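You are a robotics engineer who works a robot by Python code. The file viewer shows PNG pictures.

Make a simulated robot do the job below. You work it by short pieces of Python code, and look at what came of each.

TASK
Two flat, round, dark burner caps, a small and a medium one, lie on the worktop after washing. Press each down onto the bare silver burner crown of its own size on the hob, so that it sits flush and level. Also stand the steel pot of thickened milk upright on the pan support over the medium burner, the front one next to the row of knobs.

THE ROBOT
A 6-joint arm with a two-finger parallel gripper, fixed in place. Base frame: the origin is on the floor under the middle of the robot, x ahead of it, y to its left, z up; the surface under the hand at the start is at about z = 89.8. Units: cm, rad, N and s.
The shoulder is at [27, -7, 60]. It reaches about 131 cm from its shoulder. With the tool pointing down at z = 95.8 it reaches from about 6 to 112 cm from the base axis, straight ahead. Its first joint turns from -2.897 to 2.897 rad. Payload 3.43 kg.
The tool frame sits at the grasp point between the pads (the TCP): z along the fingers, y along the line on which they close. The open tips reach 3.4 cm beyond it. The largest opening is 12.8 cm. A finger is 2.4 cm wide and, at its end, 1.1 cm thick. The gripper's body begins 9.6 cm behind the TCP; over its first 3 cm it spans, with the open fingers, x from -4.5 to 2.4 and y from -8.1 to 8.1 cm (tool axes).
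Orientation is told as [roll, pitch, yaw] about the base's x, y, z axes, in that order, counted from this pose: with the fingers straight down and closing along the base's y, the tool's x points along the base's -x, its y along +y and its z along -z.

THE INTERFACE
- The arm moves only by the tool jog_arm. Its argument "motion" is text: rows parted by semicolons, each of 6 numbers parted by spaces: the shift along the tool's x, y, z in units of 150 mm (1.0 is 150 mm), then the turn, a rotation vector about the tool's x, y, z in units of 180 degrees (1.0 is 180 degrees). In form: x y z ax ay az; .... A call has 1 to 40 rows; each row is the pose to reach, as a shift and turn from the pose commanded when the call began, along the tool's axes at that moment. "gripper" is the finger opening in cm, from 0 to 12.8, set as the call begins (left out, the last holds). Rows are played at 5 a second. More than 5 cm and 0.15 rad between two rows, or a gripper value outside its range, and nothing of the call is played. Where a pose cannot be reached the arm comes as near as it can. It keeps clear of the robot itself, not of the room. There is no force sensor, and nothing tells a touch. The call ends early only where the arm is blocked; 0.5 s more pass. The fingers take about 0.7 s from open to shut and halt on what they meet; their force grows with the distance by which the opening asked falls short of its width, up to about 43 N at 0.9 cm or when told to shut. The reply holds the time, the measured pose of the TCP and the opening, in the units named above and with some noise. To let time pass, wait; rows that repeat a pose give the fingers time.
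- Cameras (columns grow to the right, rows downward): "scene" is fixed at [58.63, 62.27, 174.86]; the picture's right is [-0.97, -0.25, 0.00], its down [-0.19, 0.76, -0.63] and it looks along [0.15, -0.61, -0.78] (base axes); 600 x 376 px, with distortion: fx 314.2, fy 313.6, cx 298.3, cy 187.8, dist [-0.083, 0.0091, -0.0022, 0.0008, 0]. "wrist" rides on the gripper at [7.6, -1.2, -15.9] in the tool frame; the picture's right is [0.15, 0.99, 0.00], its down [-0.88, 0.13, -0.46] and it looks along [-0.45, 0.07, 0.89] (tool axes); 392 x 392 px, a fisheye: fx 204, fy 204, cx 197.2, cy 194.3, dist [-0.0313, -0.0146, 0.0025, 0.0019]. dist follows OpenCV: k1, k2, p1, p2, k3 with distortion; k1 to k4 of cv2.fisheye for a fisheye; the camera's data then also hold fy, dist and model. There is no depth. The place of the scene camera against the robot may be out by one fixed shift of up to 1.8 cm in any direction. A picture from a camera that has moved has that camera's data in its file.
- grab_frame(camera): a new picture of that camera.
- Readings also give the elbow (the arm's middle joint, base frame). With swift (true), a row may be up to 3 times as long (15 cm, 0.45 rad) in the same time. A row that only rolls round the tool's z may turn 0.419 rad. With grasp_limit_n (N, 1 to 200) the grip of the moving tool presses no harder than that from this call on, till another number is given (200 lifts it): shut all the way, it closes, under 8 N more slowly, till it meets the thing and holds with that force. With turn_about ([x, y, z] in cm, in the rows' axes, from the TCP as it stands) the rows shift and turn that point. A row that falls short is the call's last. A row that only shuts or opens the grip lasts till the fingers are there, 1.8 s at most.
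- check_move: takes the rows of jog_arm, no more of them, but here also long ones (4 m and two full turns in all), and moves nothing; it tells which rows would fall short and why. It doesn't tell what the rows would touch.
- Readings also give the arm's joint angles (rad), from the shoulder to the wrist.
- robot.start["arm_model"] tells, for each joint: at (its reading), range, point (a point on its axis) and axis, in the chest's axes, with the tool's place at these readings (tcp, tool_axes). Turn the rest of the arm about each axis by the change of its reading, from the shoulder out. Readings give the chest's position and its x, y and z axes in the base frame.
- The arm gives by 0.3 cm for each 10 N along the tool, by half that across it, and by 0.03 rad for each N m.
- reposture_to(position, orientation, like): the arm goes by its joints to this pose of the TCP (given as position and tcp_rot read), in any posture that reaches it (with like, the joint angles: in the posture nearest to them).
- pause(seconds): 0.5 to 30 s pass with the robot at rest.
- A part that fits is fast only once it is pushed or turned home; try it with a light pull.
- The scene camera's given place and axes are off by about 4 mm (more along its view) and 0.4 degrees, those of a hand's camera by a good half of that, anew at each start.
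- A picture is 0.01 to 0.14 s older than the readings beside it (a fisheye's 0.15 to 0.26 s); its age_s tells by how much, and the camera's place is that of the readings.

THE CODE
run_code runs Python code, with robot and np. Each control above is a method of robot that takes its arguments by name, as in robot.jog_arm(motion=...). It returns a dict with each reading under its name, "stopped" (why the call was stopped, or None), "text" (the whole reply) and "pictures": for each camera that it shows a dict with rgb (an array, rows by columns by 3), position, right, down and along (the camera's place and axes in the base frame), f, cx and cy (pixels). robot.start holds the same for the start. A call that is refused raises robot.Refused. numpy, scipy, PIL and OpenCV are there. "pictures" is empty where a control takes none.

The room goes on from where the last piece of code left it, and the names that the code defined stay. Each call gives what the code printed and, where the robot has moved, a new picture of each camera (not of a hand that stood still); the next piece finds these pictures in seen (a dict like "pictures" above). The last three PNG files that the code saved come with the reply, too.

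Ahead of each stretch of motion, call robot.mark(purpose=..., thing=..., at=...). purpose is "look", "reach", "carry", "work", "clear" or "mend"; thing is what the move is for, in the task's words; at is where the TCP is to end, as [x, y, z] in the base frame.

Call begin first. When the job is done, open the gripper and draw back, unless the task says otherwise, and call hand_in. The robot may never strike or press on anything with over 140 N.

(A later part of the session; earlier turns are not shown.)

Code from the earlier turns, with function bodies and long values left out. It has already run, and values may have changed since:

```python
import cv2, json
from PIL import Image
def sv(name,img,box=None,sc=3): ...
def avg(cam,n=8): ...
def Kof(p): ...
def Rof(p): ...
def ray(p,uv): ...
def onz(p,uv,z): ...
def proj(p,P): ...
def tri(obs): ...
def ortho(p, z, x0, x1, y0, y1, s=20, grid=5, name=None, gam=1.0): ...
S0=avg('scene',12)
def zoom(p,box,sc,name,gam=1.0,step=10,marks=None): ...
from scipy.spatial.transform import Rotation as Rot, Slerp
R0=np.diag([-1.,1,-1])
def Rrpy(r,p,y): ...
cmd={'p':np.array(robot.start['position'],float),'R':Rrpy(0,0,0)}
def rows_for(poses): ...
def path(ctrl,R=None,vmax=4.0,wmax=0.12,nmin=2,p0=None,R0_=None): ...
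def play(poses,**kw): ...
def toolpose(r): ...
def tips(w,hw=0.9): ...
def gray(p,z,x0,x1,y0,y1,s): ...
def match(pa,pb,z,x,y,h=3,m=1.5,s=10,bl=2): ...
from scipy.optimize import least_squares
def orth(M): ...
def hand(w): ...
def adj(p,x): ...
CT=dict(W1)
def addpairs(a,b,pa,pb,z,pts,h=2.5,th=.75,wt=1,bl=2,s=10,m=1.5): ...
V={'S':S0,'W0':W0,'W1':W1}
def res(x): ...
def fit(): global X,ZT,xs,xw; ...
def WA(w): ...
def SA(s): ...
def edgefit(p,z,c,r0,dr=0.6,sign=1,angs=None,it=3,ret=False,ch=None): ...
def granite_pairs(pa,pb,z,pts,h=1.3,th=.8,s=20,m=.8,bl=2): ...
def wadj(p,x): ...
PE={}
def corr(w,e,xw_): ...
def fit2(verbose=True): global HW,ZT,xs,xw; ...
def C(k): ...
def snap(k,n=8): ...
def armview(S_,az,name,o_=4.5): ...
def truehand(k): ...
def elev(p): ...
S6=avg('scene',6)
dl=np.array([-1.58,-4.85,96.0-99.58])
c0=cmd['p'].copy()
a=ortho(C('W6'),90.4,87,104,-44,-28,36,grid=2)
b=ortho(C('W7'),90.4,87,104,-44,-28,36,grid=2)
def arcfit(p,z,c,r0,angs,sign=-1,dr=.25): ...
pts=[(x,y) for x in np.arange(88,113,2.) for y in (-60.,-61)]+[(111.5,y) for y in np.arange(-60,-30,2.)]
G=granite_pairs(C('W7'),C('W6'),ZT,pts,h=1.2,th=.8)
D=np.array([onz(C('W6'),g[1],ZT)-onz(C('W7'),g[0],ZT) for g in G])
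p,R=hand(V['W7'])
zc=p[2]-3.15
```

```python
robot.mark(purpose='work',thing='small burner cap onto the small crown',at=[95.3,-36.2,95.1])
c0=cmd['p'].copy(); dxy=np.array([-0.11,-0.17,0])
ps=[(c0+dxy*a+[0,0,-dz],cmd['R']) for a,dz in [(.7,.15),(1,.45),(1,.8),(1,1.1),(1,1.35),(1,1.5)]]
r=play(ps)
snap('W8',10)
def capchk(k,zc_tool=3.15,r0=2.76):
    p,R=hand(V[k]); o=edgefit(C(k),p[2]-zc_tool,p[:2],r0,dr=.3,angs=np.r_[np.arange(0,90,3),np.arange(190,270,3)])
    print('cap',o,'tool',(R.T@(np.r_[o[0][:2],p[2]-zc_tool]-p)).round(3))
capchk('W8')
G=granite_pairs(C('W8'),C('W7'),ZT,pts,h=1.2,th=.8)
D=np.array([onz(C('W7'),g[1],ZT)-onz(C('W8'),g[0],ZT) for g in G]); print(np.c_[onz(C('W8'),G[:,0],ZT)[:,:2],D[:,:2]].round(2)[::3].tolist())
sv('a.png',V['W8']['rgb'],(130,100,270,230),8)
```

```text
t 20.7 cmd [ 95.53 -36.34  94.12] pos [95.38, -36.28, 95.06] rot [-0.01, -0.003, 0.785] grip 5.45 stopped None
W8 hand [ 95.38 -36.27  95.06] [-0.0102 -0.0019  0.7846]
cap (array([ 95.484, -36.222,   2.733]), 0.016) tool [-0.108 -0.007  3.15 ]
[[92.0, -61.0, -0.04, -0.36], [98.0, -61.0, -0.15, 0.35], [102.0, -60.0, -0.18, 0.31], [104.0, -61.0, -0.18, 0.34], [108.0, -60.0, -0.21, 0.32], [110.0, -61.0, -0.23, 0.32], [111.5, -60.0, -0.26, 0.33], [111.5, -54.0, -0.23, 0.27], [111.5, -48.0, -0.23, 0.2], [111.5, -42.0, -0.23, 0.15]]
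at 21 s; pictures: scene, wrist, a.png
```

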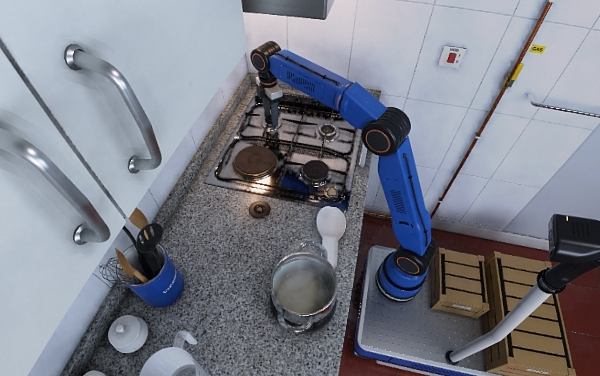

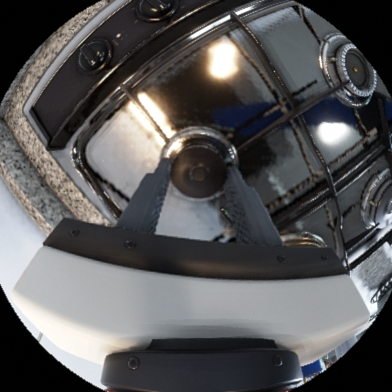

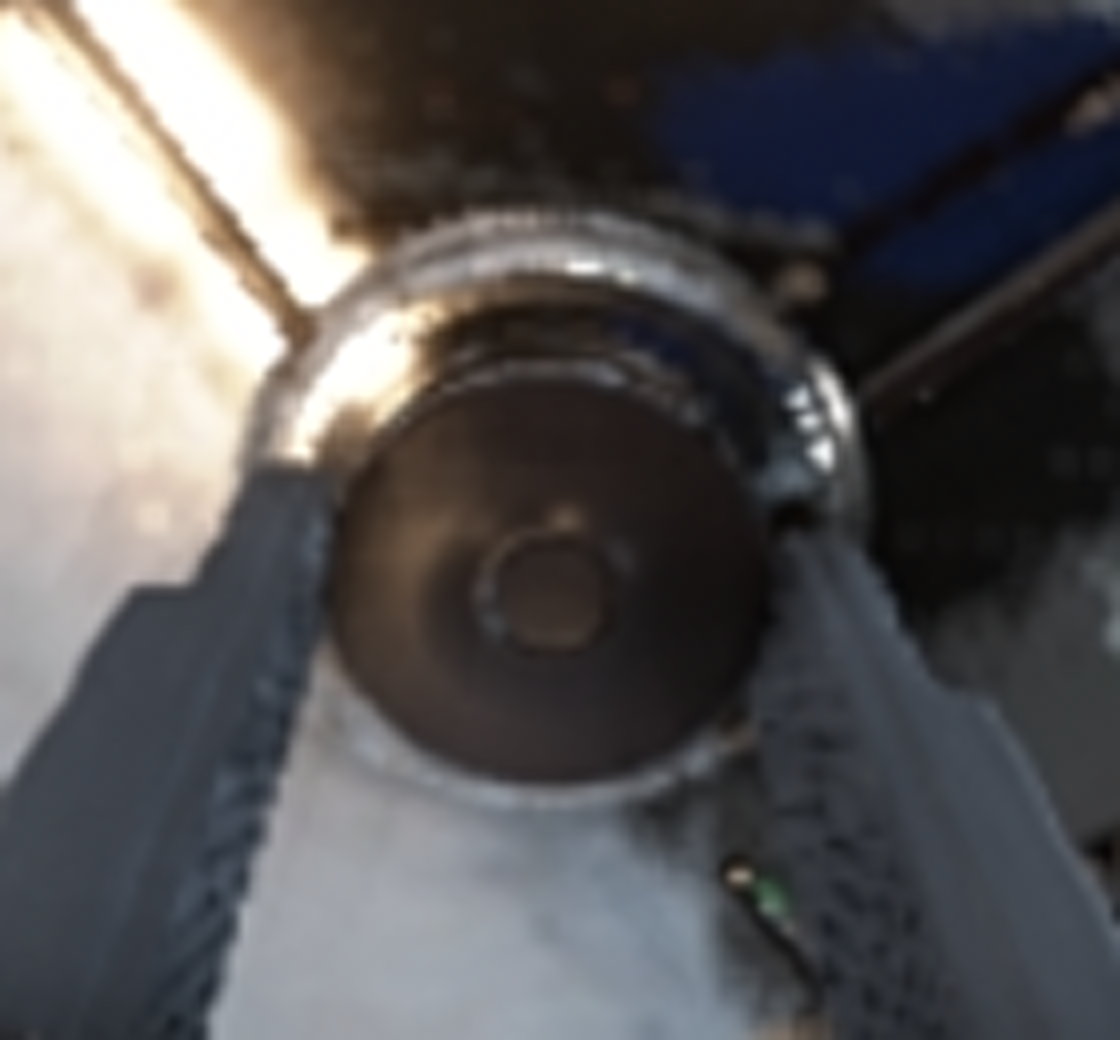

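```python
for k in ('W6','W7','W8'):
    print(k,'ring',arcfit(C(k),90.2,(95.3,-36.15),4.2,np.r_[np.arange(140,235,2),np.arange(245,300,2)],dr=.3), edgefit(C(k),90.2,(95.3,-36.15),4.2,dr=.3,sign=-1,angs=np.r_[np.arange(140,300,2)]))
ims=[]
for k in ('W6','W7','W8'):
    ims.append(ortho(C(k),90.2,89,102,-42.5,-29.5,36,grid=1))
Image.fromarray(np.hstack(ims)).save('a.png')
S8=avg('scene',8); zoom(S8,(250,100,295,140),20,'b.png',.7,0)
```

```text
W6 ring (array([ 95.3 , -36.04]), np.float64(0.073)) (array([ 95.435, -35.906,   4.379]), 0.029)
W7 ring (array([ 95.285, -35.916]), np.float64(0.068)) (array([ 95.129, -35.884,   4.044]), 0.05)
W8 ring (array([ 95.401, -36.054]), np.float64(0.097)) (array([ 94.953, -36.3  ,   3.854]), 0.061)
at 21 s; pictures: a.png, b.png
```

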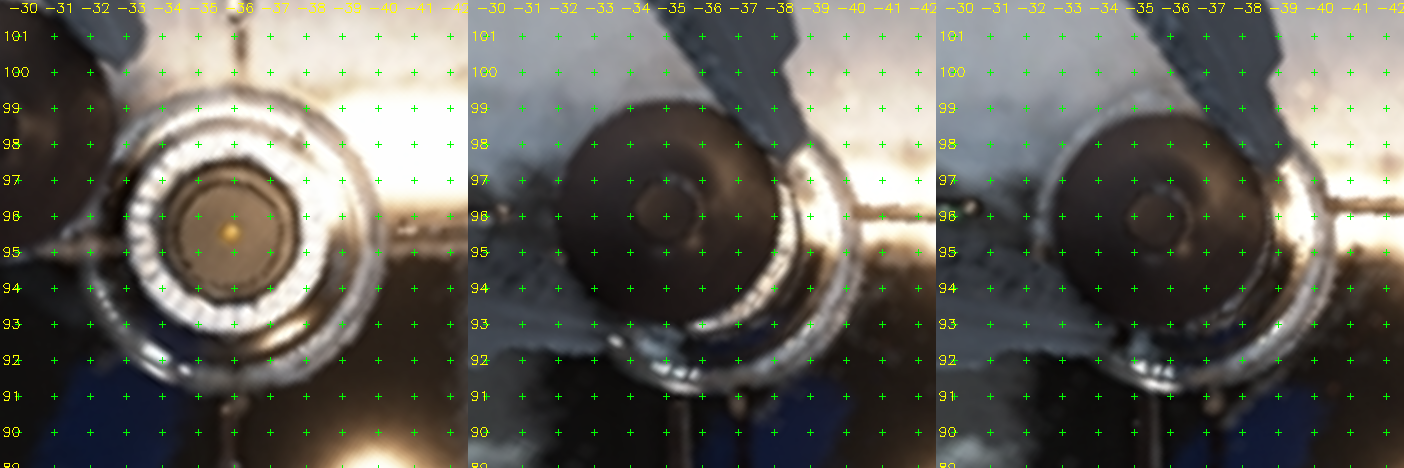

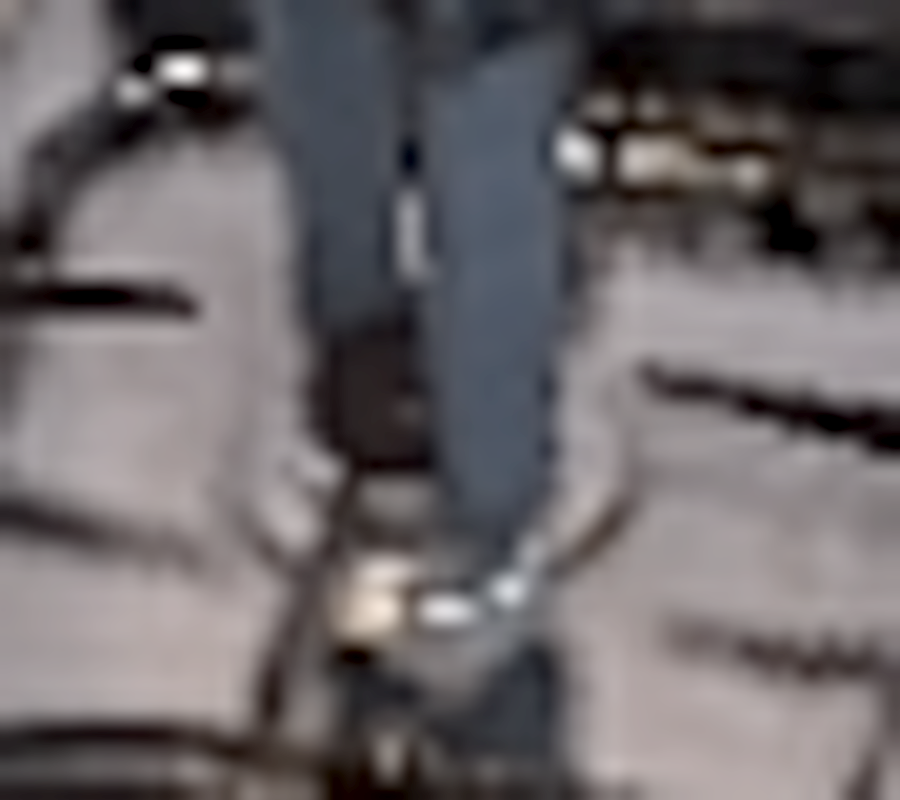

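```python
c0=cmd['p'].copy()
r=play([(c0+[0,0,-dz],cmd['R']) for dz in (.3,.55,.65,.65)])
snap('W9',8); capchk('W9')
G=granite_pairs(C('W9'),C('W8'),ZT,pts,h=1.2,th=.8)
D=np.array([onz(C('W8'),g[1],ZT)-onz(C('W9'),g[0],ZT) for g in G]); print(np.c_[onz(C('W9'),G[:,0],ZT)[:,:2],D[:,:2]].round(2)[::3].tolist())
sv('a.png',np.hstack([V[k]['rgb'][110:220,145:255] for k in ('W8','W9')]),None,6)
```

```text
t 21.5 cmd [ 95.53 -36.34  93.47] pos [95.35, -36.27, 95.02] rot [-0.021, -0.006, 0.785] grip 5.45 stopped None
W9 hand [ 95.26 -36.07  95.1 ] [-0.0201 -0.0066  0.7851]
cap (array([ 95.408, -36.034,   2.736]), 0.017) tool [-0.112 -0.017  3.152]
[[92.0, -60.0, 0.09, -0.14], [94.0, -61.0, 0.05, -0.1], [98.0, -60.0, 0.06, -0.17], [100.0, -61.0, 0.08, -0.19], [104.0, -60.0, 0.05, -0.16], [106.0, -61.0, 0.06, -0.18], [110.0, -60.0, 0.03, -0.16], [112.0, -61.0, 0.06, -0.19], [111.5, -56.0, 0.04, -0.16], [111.5, -50.0, 0.02, -0.18], [111.5, -44.0, 0.0, -0.2], [111.5, -38.0, -0.07, -0.27], [111.5, -32.0, -0.13, -0.28]]
at 22 s; pictures: scene, wrist, a.png
```

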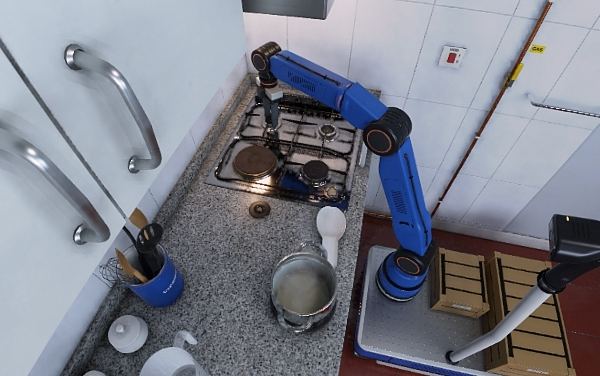

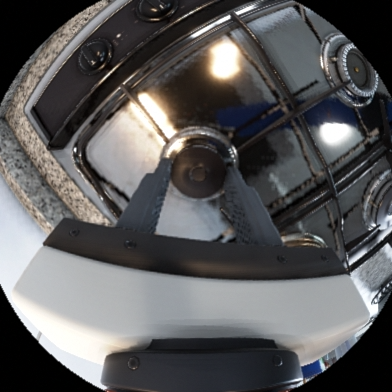

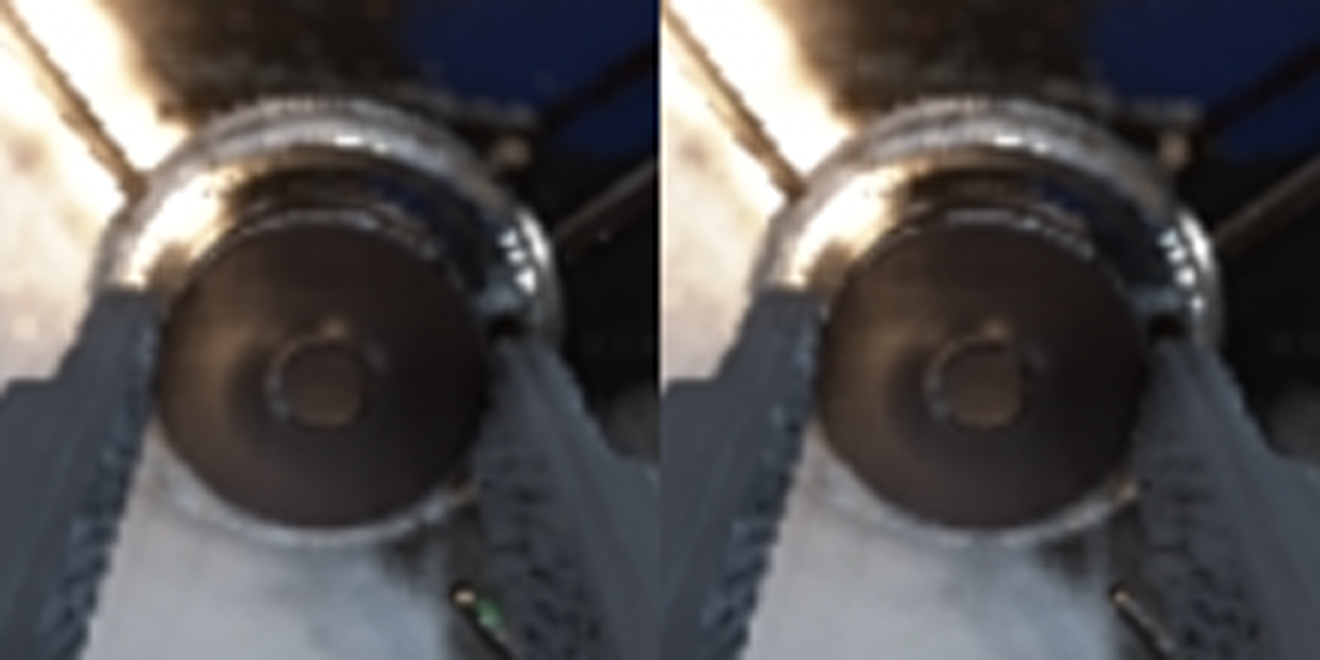

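```python
c0=cmd['p'].copy()
r=play([(c0+[0,0,dz],cmd['R']) for dz in (.5,.95,1.1)])
robot.mark(purpose='work',thing='light pull on the small burner cap',at=[95.3,-36.2,96.3])
c0=cmd['p'].copy()
r=play([(c0+[0,0,dz],cmd['R']) for dz in (0,0,0,.2,.5,.9,1.2,1.3)],gripper=5.15,grasp_limit_n=3)
snap('W10',8); S10=avg('scene',8)
sv('a.png',np.hstack([V[k]['rgb'][110:220,145:255] for k in ('W7','W10')]),None,6)
zoom(S10,(250,100,295,140),20,'b.png',.7,0)
```

```text
t 22.4 cmd [ 95.53 -36.34  94.57] pos [95.39, -36.29, 95.06] rot [-0.01, -0.002, 0.785] grip 5.45 stopped None
t 24.5 cmd [ 95.53 -36.34  95.87] pos [95.43, -36.32, 96.18] rot [0.006, 0.0, 0.786] grip 5.53 stopped None
W10 hand [ 95.37 -36.17  96.27] [ 0.0041 -0.0031  0.7844]
at 25 s; pictures: scene, wrist, a.png, b.png
```

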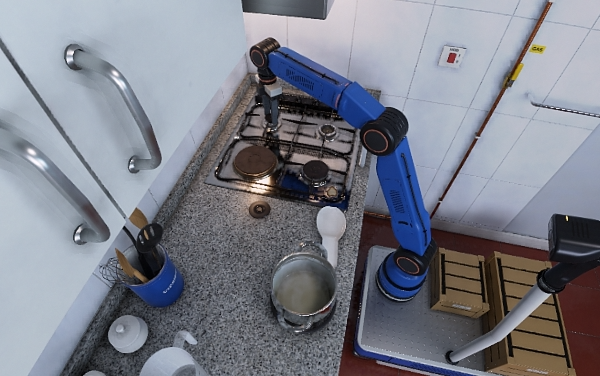

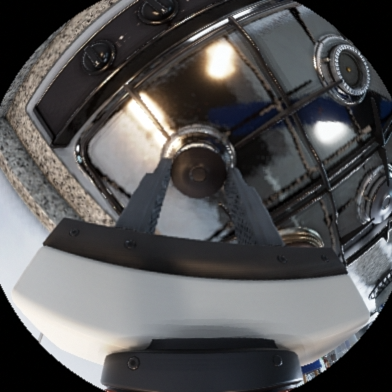

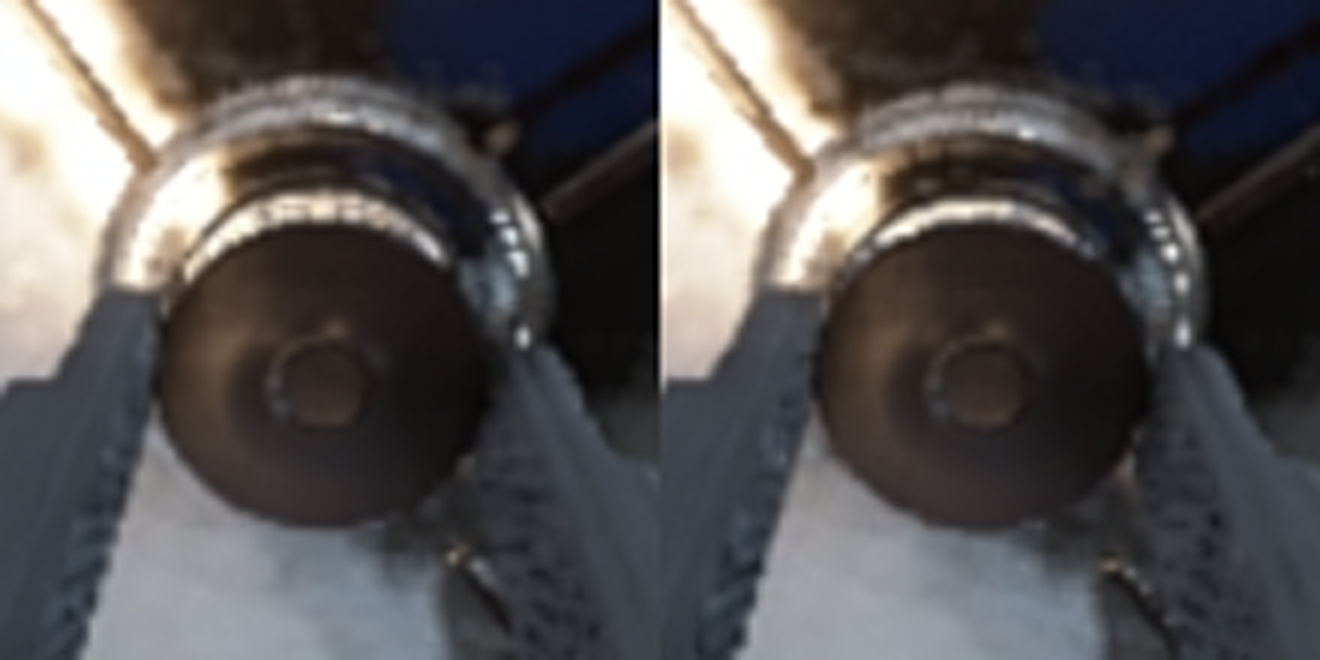

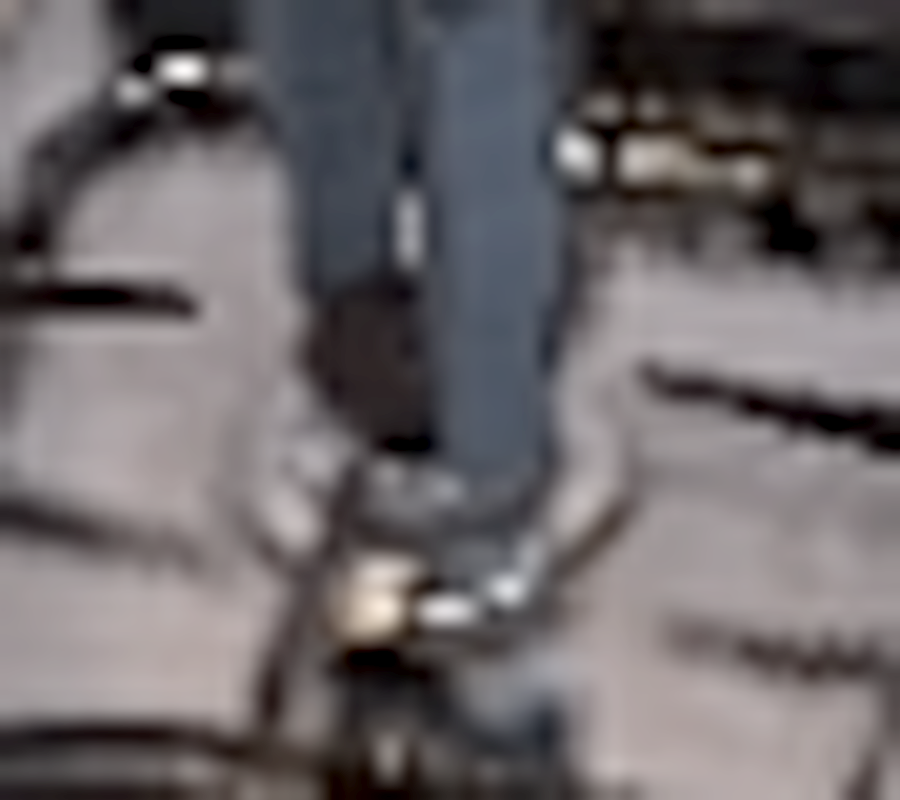

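```python
ims=[ortho(v,91.8,63,81,-22,-4,24,grid=2,gam=.8) for v in (SA(S0),C('W0'),C('W6'))]
ims2=[ortho(v,91.8,63,81,-22,-4,24,grid=2,gam=.8) for v in (SA(S10),C('W7'),C('W10'))]
Image.fromarray(np.vstack([np.hstack(ims),np.hstack(ims2)])).save('a.png')
a=zoom(V['W5'],(318,100,378,170),9,'b.png',.6,0); b=zoom(V['W4'],(310,95,370,165),9,'b.png',.6,0)
Image.fromarray(np.hstack([a,b])).save('b.png')
sv('c.png',V['W10']['rgb'],None,3)
```

```text
at 25 s; pictures: a.png, b.png, c.png
```

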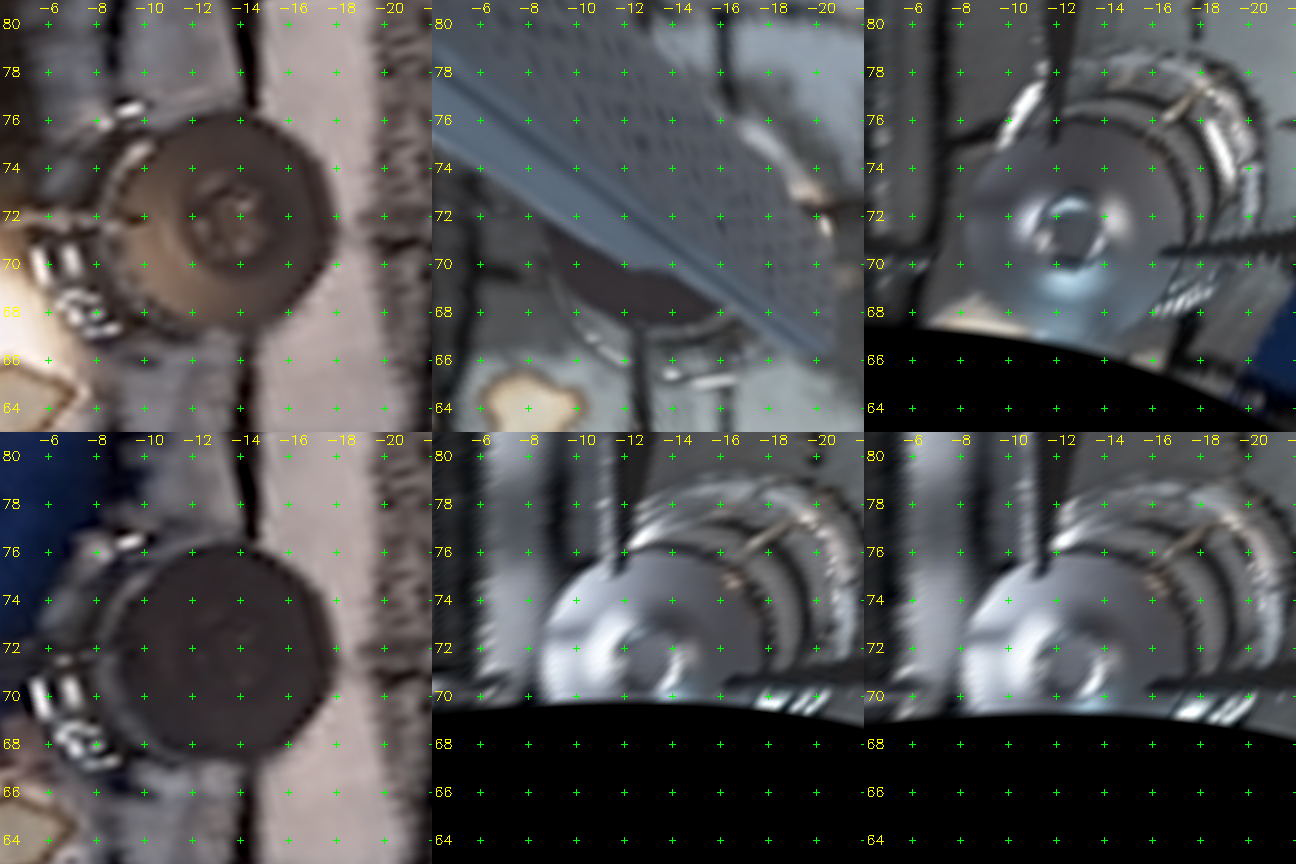

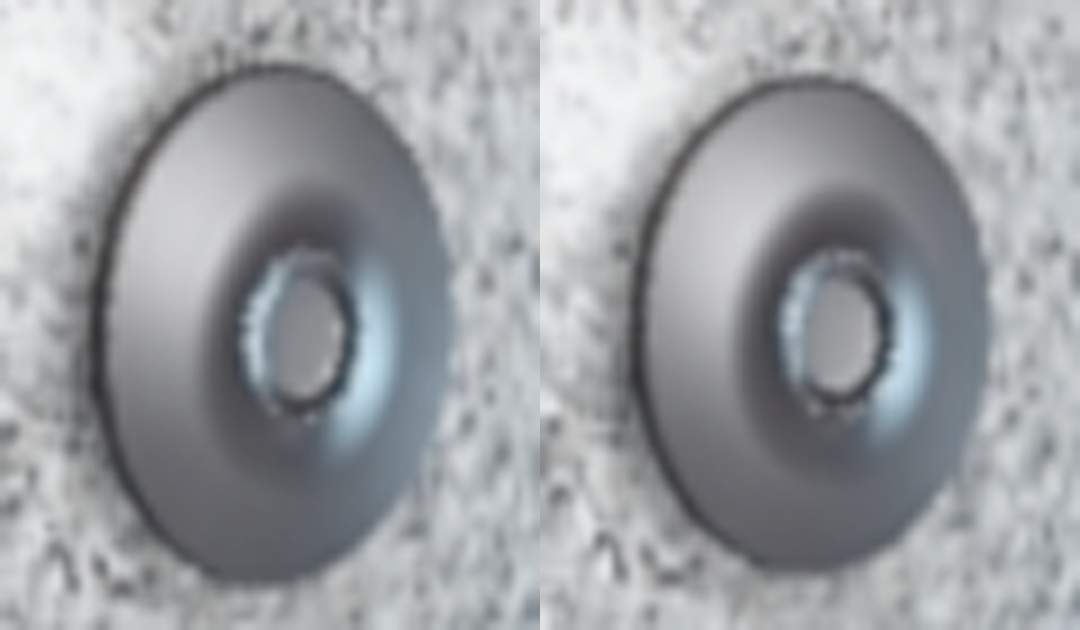

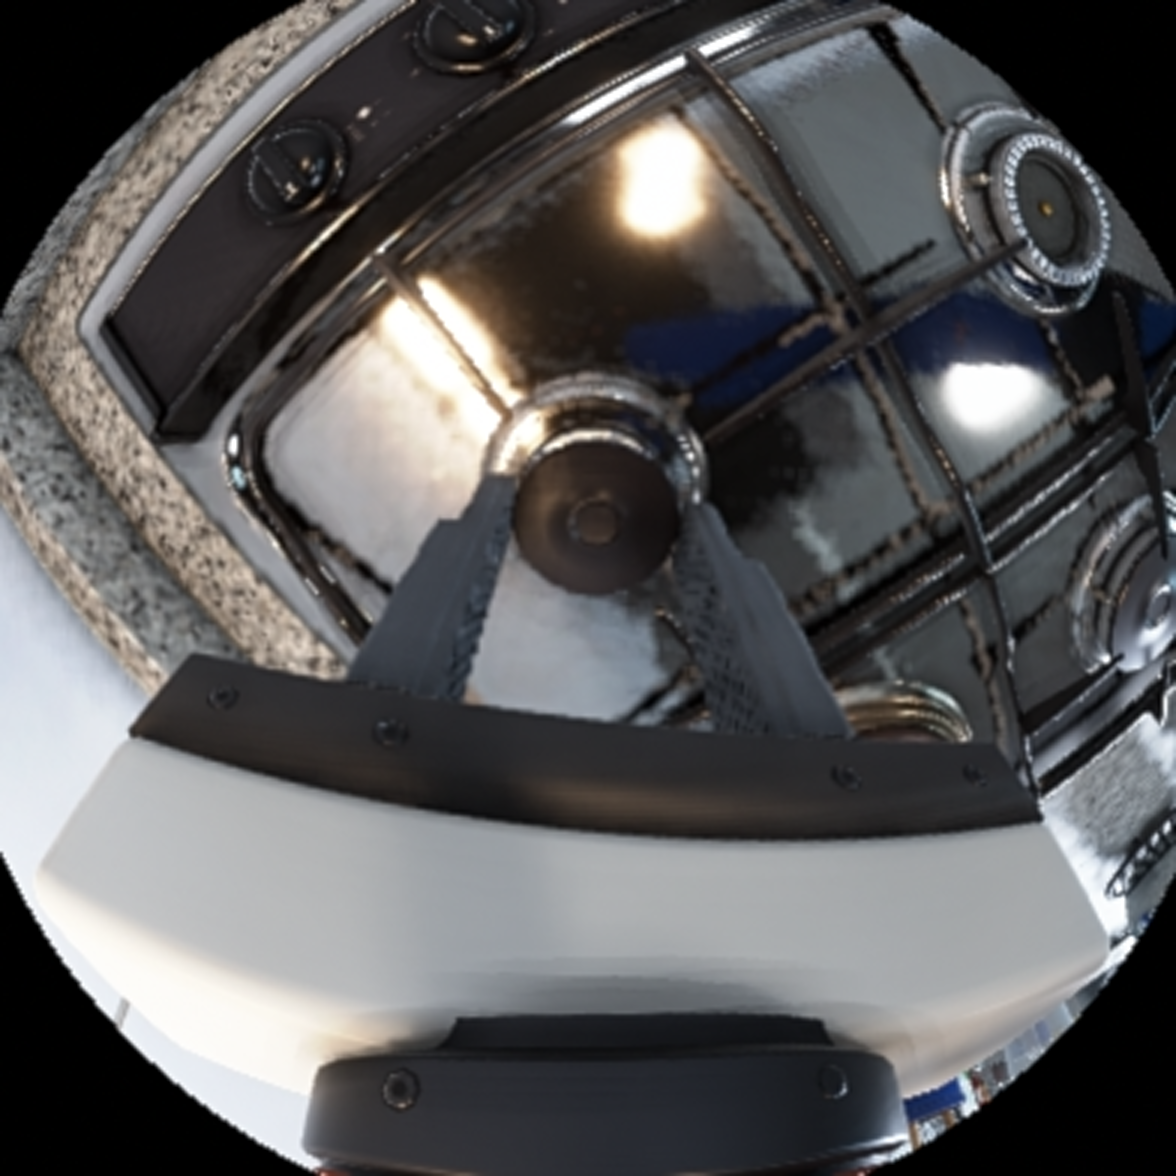

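```python
def patch(p,P,e1,e2,h,s):
    g=np.arange(-h,h+1e-6,1/s); A,B=np.meshgrid(g,g)
    uv=proj(p,P+A.reshape(-1,1)*e1+B.reshape(-1,1)*e2).astype(np.float32)
    ok=(np.hypot(uv[:,0]-197,uv[:,1]-194)<204).all() and uv.min()>1 and uv.max()<390 if p['model']=='fisheye' else True
    im=cv2.remap(cv2.cvtColor(p['rgb'],cv2.COLOR_RGB2GRAY).astype(np.float32),uv[:,0].reshape(A.shape),uv[:,1].reshape(A.shape),cv2.INTER_CUBIC)
    return im,ok
def pmatch(pa,pb,P,e1=(1,0,0),e2=(0,1,0),h=1.2,m=.7,s=20,th=.8):
    P=np.array(P,float);e1=np.array(e1,float);e2=np.array(e2,float)
    A,o1=patch(pa,P,e1,e2,h,s);B,o2=patch(pb,P,e1,e2,h+m,s)
    if not(o1 and o2): return None
    f=lambda g:cv2.GaussianBlur(g,(0,0),1.5)-cv2.GaussianBlur(g,(0,0),8)
    Cc=cv2.matchTemplate(f(B),f(A),cv2.TM_CCOEFF_NORMED); i,j=np.unravel_index(Cc.argmax(),Cc.shape)
    if not(0<i<Cc.shape[0]-1 and 0<j<Cc.shape[1]-1) or Cc[i,j]<th: return None
    a=Cc[i-1,j]-2*Cc[i,j]+Cc[i+1,j]; b=Cc[i,j-1]-2*Cc[i,j]+Cc[i,j+1]
    if min(-a,-b)<0.012: return None
    di=.5*(Cc[i-1,j]-Cc[i+1,j])/a; dj=.5*(Cc[i,j-1]-Cc[i,j+1])/b; c=(Cc.shape[0]-1)/2
    return proj(pb,P+e1*(j+dj-c)/s+e2*(i+di-c)/s)[0]
def blob(p,P,rad=3):
    uv=proj(p,P)[0]; im=p['rgb'].astype(float); y=cv2.GaussianBlur(im[...,0]-im[...,2],(0,0),.8)
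    u,v=np.round(uv).astype(int); w=y[v-rad:v+rad+1,u-rad:u+rad+1]; i,j=np.unravel_index(w.argmax(),w.shape); i+=v-rad;j+=u-rad
    return np.array([j+.5*(y[i,j-1]-y[i,j+1])/(y[i,j-1]-2*y[i,j]+y[i,j+1]),i+.5*(y[i-1,j]-y[i+1,j])/(y[i-1,j]-2*y[i,j]+y[i+1,j])])
ks=['W6','W7','W8','W9','W10']
cand=[((x,y,ZT),(1,0,0),(0,1,0),1) for x in np.arange(84,113,2.) for y in (-61,)]+[((111.6,y,ZT),(1,0,0),(0,1,0),1) for y in np.arange(-59,-30,2.)]
cand+=[((113.7,y,92.5),(0,0,1),(0,1,0),0) for y in np.arange(-60,-32,2.5)]+[((x,-63.5,92.5),(0,0,1),(1,0,0),0) for x in np.arange(92,112,2.5)]
TR=[]
for P,e1,e2,pl in cand:
    o={'W7':proj(C('W7'),P)[0]}
    for k in ks:
        if k!='W7':
            m_=pmatch(C('W7'),C(k),P,e1,e2)
            if m_ is not None:o[k]=m_
    if len(o)>=4 and 'W6' in o: TR.append((np.array(P),o,pl))
print(len(TR),sum(t[2] for t in TR))
jet={k:blob(C(k),[71.65,-36.2,90.5],4) for k in ks+['W0']}; print(jet)
print(tri([(C('W0'),jet['W0']),(C('W6'),jet['W6'])]))
TR.append((np.array([71.65,-36.3,90.5]),jet,2))
def ba(TR,ks,fixed=()):
    n=len(ks); P0=np.array([t[0] for t in TR])
    def f(x):
        Q={k:corr(V[k],x[6*i:6*i+6],xw) for i,k in enumerate(ks)}
        for k in fixed:Q[k]=C(k)
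        P=x[6*n:].reshape(-1,3); out=[]
        for k in Q:
            idx=[i for i,t in enumerate(TR) if k in t[1]]
            if idx: out.append(((proj(Q[k],P[idx])-np.array([TR[i][1][k] for i in idx]))/0.2).ravel())
        out.append(np.array([(P[i,2]-ZT)/.02 if t[2]==1 else (P[i,2]-t[0][2])/3 for i,t in enumerate(TR)]))
        out.append((x[:6*n].reshape(-1,6)/[.12,.12,.12,.006,.006,.004]).ravel())
        return np.concatenate(out)
    o=least_squares(f,np.r_[np.zeros(6*n),P0.ravel()],loss='soft_l1')
    sd=np.sqrt(np.diag(np.linalg.inv(o.jac.T@o.jac)))
    for i,k in enumerate(ks):
        PE[k]=o.x[6*i:6*i+6]; p,R=truehand(k); print(k,PE[k].round(3),'true',p.round(2),Rot.from_matrix(R@R0).as_euler('xyz').round(3),sd[6*i:6*i+3].round(2))
    print('med res',np.median(abs(o.fun))); return o.x[6*n:].reshape(-1,3)
PP=ba(TR,ks,('W0',)); print(PP[-1])
for z in (91.4,91.6,91.8):
    print(z,'small W6',edgefit(C('W6'),z,(95.5,-36.1),1.93,dr=.35)[0],'arc7',arcfit(C('W7'),z,(95.45,-36.1),2.62,np.arange(185,280,2)),'arc10',arcfit(C('W10'),z,(95.45,-36.1),2.62,np.arange(185,280,2)))
    print('    med',[edgefit(C(k),z,(71.65,-36.3),2.7,dr=.5)[0].tolist() for k in ('W0','W6','W7','W10')])
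```

```text
13 9
{'W6': array([324.67075857,  37.24760085]), 'W7': array([348.53655126,  68.17488558]), 'W8': array([354.80835473,  69.36014666]), 'W9': array([356.10599602,  69.29239521]), 'W10': array([348.20692024,  69.1009794 ]), 'W0': array([181.03062166, 182.9330623 ])}
(array([ 71.77666311, -36.18629575,  90.68812418]), [0.18, 0.18])
W6 [ 0.021 -0.272 -0.038 -0.001 -0.001  0.001] true [ 96.99 -31.37  99.55] [-0.003 -0.002  0.786] [0.08 0.07 0.08]
W7 [ 0.03  -0.083  0.183 -0.002  0.001  0.001] true [ 95.44 -36.09  96.25] [-0.003 -0.002  0.786] [0.07 0.06 0.07]
W8 [-0.06   0.044  0.038  0.002 -0.001  0.002] true [ 95.32 -36.23  95.1 ] [-0.01  -0.004  0.786] [0.07 0.06 0.07]
W9 [ 0.006 -0.124 -0.039 -0.001 -0.001  0.001] true [ 95.26 -36.19  95.06] [-0.022 -0.006  0.786] [0.07 0.06 0.07]
W10 [-0.044 -0.024 -0.076 -0.001  0.     0.002] true [ 95.33 -36.2   96.19] [ 0.003 -0.002  0.787] [0.07 0.06 0.07]
med res 0.0786530939561203
[ 71.80653245 -36.32341591  90.6147412 ]
91.4 small W6 [ 95.456 -36.179   1.952] arc7 (array([ 95.402, -36.219]), np.float64(0.015)) arc10 (array([ 95.387, -36.23 ]), np.float64(0.014))
    med [[71.765, -36.362, 2.707], [71.494, -36.295, 2.856], [71.47, -36.221, 2.884], [71.493, -36.215, 2.869]]
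91.6 small W6 [ 95.433 -36.188   1.936] arc7 (array([ 95.381, -36.252]), np.float64(0.015)) arc10 (array([ 95.361, -36.263]), np.float64(0.015))
    med [[71.674, -36.36, 2.694], [71.677, -36.306, 2.832], [71.664, -36.277, 2.856], [71.688, -36.272, 2.84]]
91.8 small W6 [ 95.411 -36.195   1.919] arc7 (array([ 95.359, -36.282]), np.float64(0.017)) arc10 (array([ 95.337, -36.289]), np.float64(0.012))
    med [[71.579, -36.356, 2.678], [71.855, -36.311, 2.807], [71.859, -36.333, 2.828], [71.883, -36.332, 2.811]]
at 25 s; pictures: none, as the robot has not moved
```

```python
for z in (90.1,90.3,90.5):
    print(z,'medcap',[edgefit(v,z,(86.2,7.2),3.6)[0].tolist() for v in (C('W1'),C('W2'),C('W5'),SA(S0))])
for z in (90.1,90.3,90.5):
    print(z,'smallcap',[edgefit(v,z,(101.85,9.1),2.77)[0].tolist() for v in (C('W1'),SA(S0))])
ims=[]
for v in (SA(S10),C('W6'),C('W10')):
    im=ortho(v,91.9,65,80,-21,-6,30,grid=1,gam=.7)
    cv2.circle(im,(int((-6+13.3)*30),int((80-71.68)*30)),int(4.55*30),(255,0,0),1); ims.append(im)
ims2=[]
for v in (C('W0'),C('W6'),C('W10')):
    im=ortho(v,91.6,65,80,-44,-29,30,grid=1,gam=.7)
    cv2.circle(im,(int((-29+36.3)*30),int((80-71.68)*30)),int(3.45*30),(255,0,0),1); ims2.append(im)
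Image.fromarray(np.vstack([np.hstack(ims),np.hstack(ims2)])).save('a.png')
```

```text
90.1 medcap [[86.075, 7.282, 3.639], [86.087, 7.284, 3.632], [86.055, 7.306, 3.65], [86.188, 7.158, 3.616]]
90.3 medcap [[86.149, 7.237, 3.613], [86.203, 7.243, 3.595], [86.227, 7.223, 3.611], [86.125, 7.288, 3.609]]
90.5 medcap [[86.223, 7.192, 3.585], [86.318, 7.202, 3.558], [86.397, 7.14, 3.573], [86.06, 7.414, 3.599]]
90.1 smallcap [[101.881, 9.244, 2.799], [101.836, 9.124, 2.867]]
90.3 smallcap [[101.839, 9.182, 2.779], [101.736, 9.251, 2.861]]
90.5 smallcap [[101.796, 9.123, 2.758], [101.635, 9.373, 2.854]]
at 25 s; pictures: a.png
```

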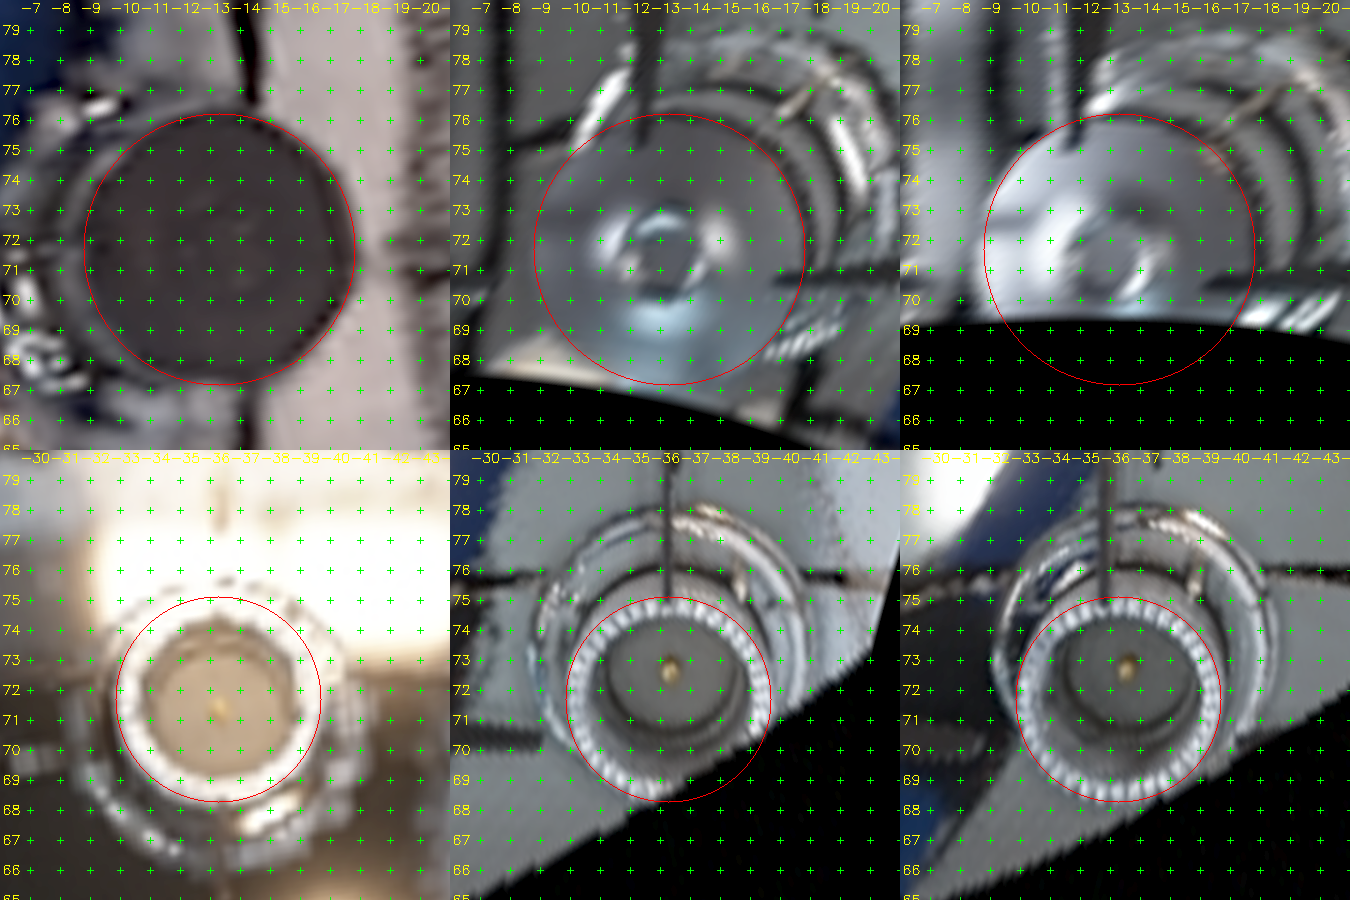

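```python
robot.mark(purpose='work',thing='small burner cap onto the small crown',at=[95.4,-36.2,95.05])
c0=cmd['p'].copy()   # 95.87 ; contact at about 94.6
zs=[95.87,96.3,97.0,97.3,96.9,96.0,95.2,94.7,94.2,93.7,93.3,93.1,93.1,93.1,93.1]
r=play([(np.r_[c0[:2]+[0.02,0.0],z],cmd['R']) for z in zs],gripper=0,grasp_limit_n=40)
snap('W11',8); capchk('W11',3.24)
sv('a.png',np.hstack([V[k]['rgb'][110:220,145:255] for k in ('W9','W11')]),None,6)
```

```text
t 27.9 cmd [ 95.55 -36.34  93.1 ] pos [95.33, -36.13, 95.07] rot [-0.015, 0.002, 0.785] grip 5.43 stopped None
W11 hand [ 95.27 -35.95  95.06] [-0.0154 -0.0013  0.7842]
cap (array([ 95.411, -35.86 ,   2.714]), 0.023) tool [-0.16   0.015  3.24 ]
at 28 s; pictures: scene, wrist, a.png
```

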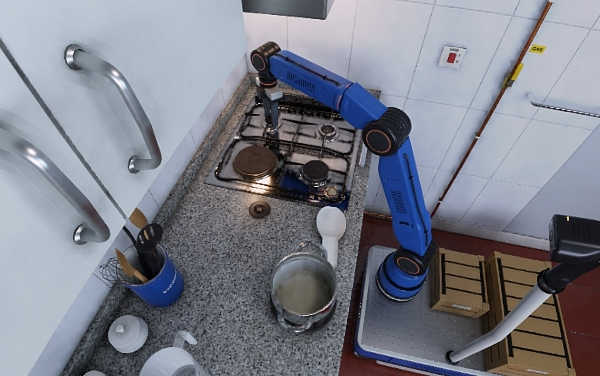

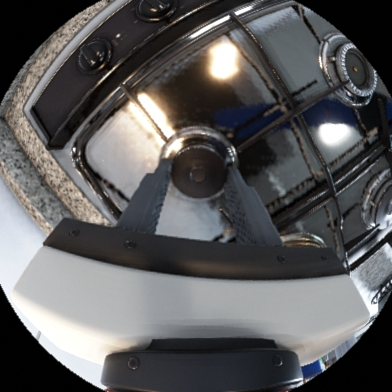

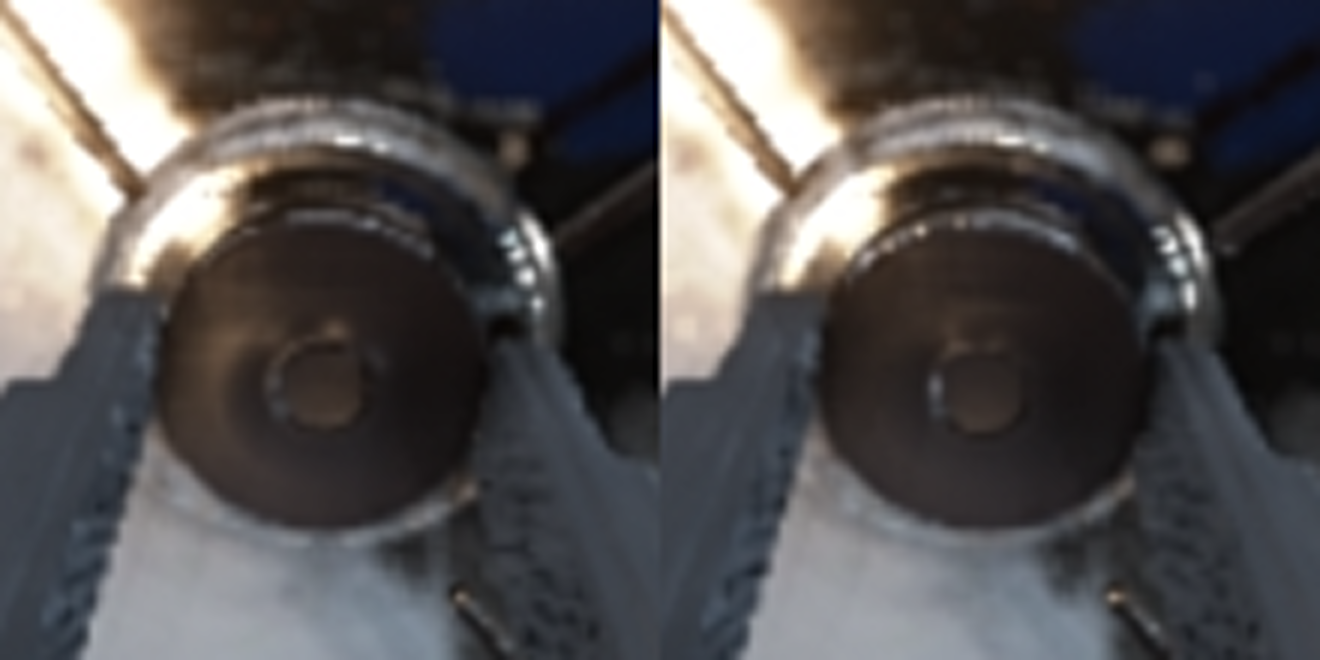

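```python
def addview(k):
    for P,(P0,o,pl) in zip(PP,TR):
        if pl==2: o[k]=blob(C(k),P,4); continue
        e1,e2=((1,0,0),(0,1,0)) if pl==1 else (((0,0,1),(0,1,0)) if P0[0]>113 else ((0,0,1),(1,0,0)))
        m_=pmatch(C('W7'),C(k),P,e1,e2)
        if m_ is not None:o[k]=m_
addview('W11'); ks=ks+['W11']; PP=ba(TR,ks,('W0',))
def capedges(k,r0=2.76,zt=3.24,angs=np.r_[np.arange(-62,62,2),np.arange(180-62,180+62,2)]):
    ct=adj(CT,xw); ct['rgb']=V[k]['rgb']
    o=edgefit(ct,zt,(-.1,0),r0,dr=.3,angs=angs,ret=True); return ct,o
for k in ('W5','W6','W7','W8','W9','W10','W11'):
    ct,o=capedges(k); E=o[2]; a=np.degrees(np.arctan2(E[:,1],E[:,0]))
    c=o[0][:2]; rr=np.hypot(*(E-[-.1,0]).T)
    print(k,o[0],o[1],[round(float(np.median(rr[abs((a-b+180)%360-180)<12])),2) for b in (-50,-25,0,25,50,130,155,180,205,230)])
ims=[]
for k in ('W7','W8','W9','W11'):
    ct=adj(CT,xw); ct['rgb']=V[k]['rgb']; ims.append(ortho(ct,3.24,-4,5,-4.5,4.5,65,grid=1,gam=.6))
Image.fromarray(np.vstack([np.hstack(ims[:2]),np.hstack(ims[2:])])).save('a.png')
S11=avg('scene',10); Image.fromarray(np.hstack([zoom(s_,(255,105,287,137),20,'b.png',.7,0) for s_ in (S8,S11)])).save('b.png')
```

```text
W6 [ 0.021 -0.258 -0.04  -0.    -0.001  0.001] true [ 96.99 -31.35  99.54] [-0.003 -0.003  0.786] [0.08 0.07 0.07]
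W7 [ 0.032 -0.068  0.18  -0.002  0.001  0.001] true [ 95.44 -36.07  96.25] [-0.002 -0.002  0.786] [0.07 0.06 0.06]
W8 [-0.059  0.06   0.035  0.002 -0.001  0.001] true [ 95.32 -36.21  95.1 ] [-0.009 -0.004  0.786] [0.07 0.06 0.06]
W9 [ 0.007 -0.108 -0.042 -0.001 -0.001  0.001] true [ 95.26 -36.18  95.06] [-0.021 -0.006  0.786] [0.07 0.06 0.06]
W10 [-0.043 -0.009 -0.079 -0.001  0.     0.002] true [ 95.33 -36.18  96.19] [ 0.004 -0.002  0.786] [0.07 0.06 0.06]
W11 [-0.017 -0.155  0.006 -0.002 -0.     0.002] true [ 95.25 -36.11  95.07] [-0.017 -0.     0.786] [0.07 0.06 0.06]
med res 0.08197327747033967
W5 [-0.091  0.019  2.776] 0.025 [2.77, 2.79, 2.74, 2.76, 2.81, 2.79, 2.78, 2.76, 2.76, 2.76]
W6 [-0.112 -0.038  2.733] 0.026 [2.79, 2.7, 2.7, 2.72, 2.7, 2.82, 2.71, 2.74, 2.77, 2.77]
W7 [-0.101  0.006  2.76 ] 0.017 [2.74, 2.75, 2.75, 2.78, 2.82, 2.81, 2.74, 2.74, 2.77, 2.76]
W8 [-0.14  -0.008  2.747] 0.026 [2.91, 2.72, 2.7, 2.69, 2.71, 2.81, 2.82, 2.75, 2.78, 2.79]
W9 [-0.145 -0.01   2.749] 0.025 [2.91, 2.72, 2.7, 2.69, 2.71, 2.78, 2.83, 2.78, 2.78, 2.79]
W10 [-0.109 -0.014  2.77 ] 0.024 [2.79, 2.77, 2.76, 2.74, 2.78, 2.77, 2.77, 2.82, 2.77, 2.8]
W11 [-0.157  0.016  2.717] 0.032 [2.7, 2.68, 2.66, 2.65, 2.68, 2.89, 2.84, 2.76, 2.74, 2.76]
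at 28 s; pictures: a.png, b.png
```

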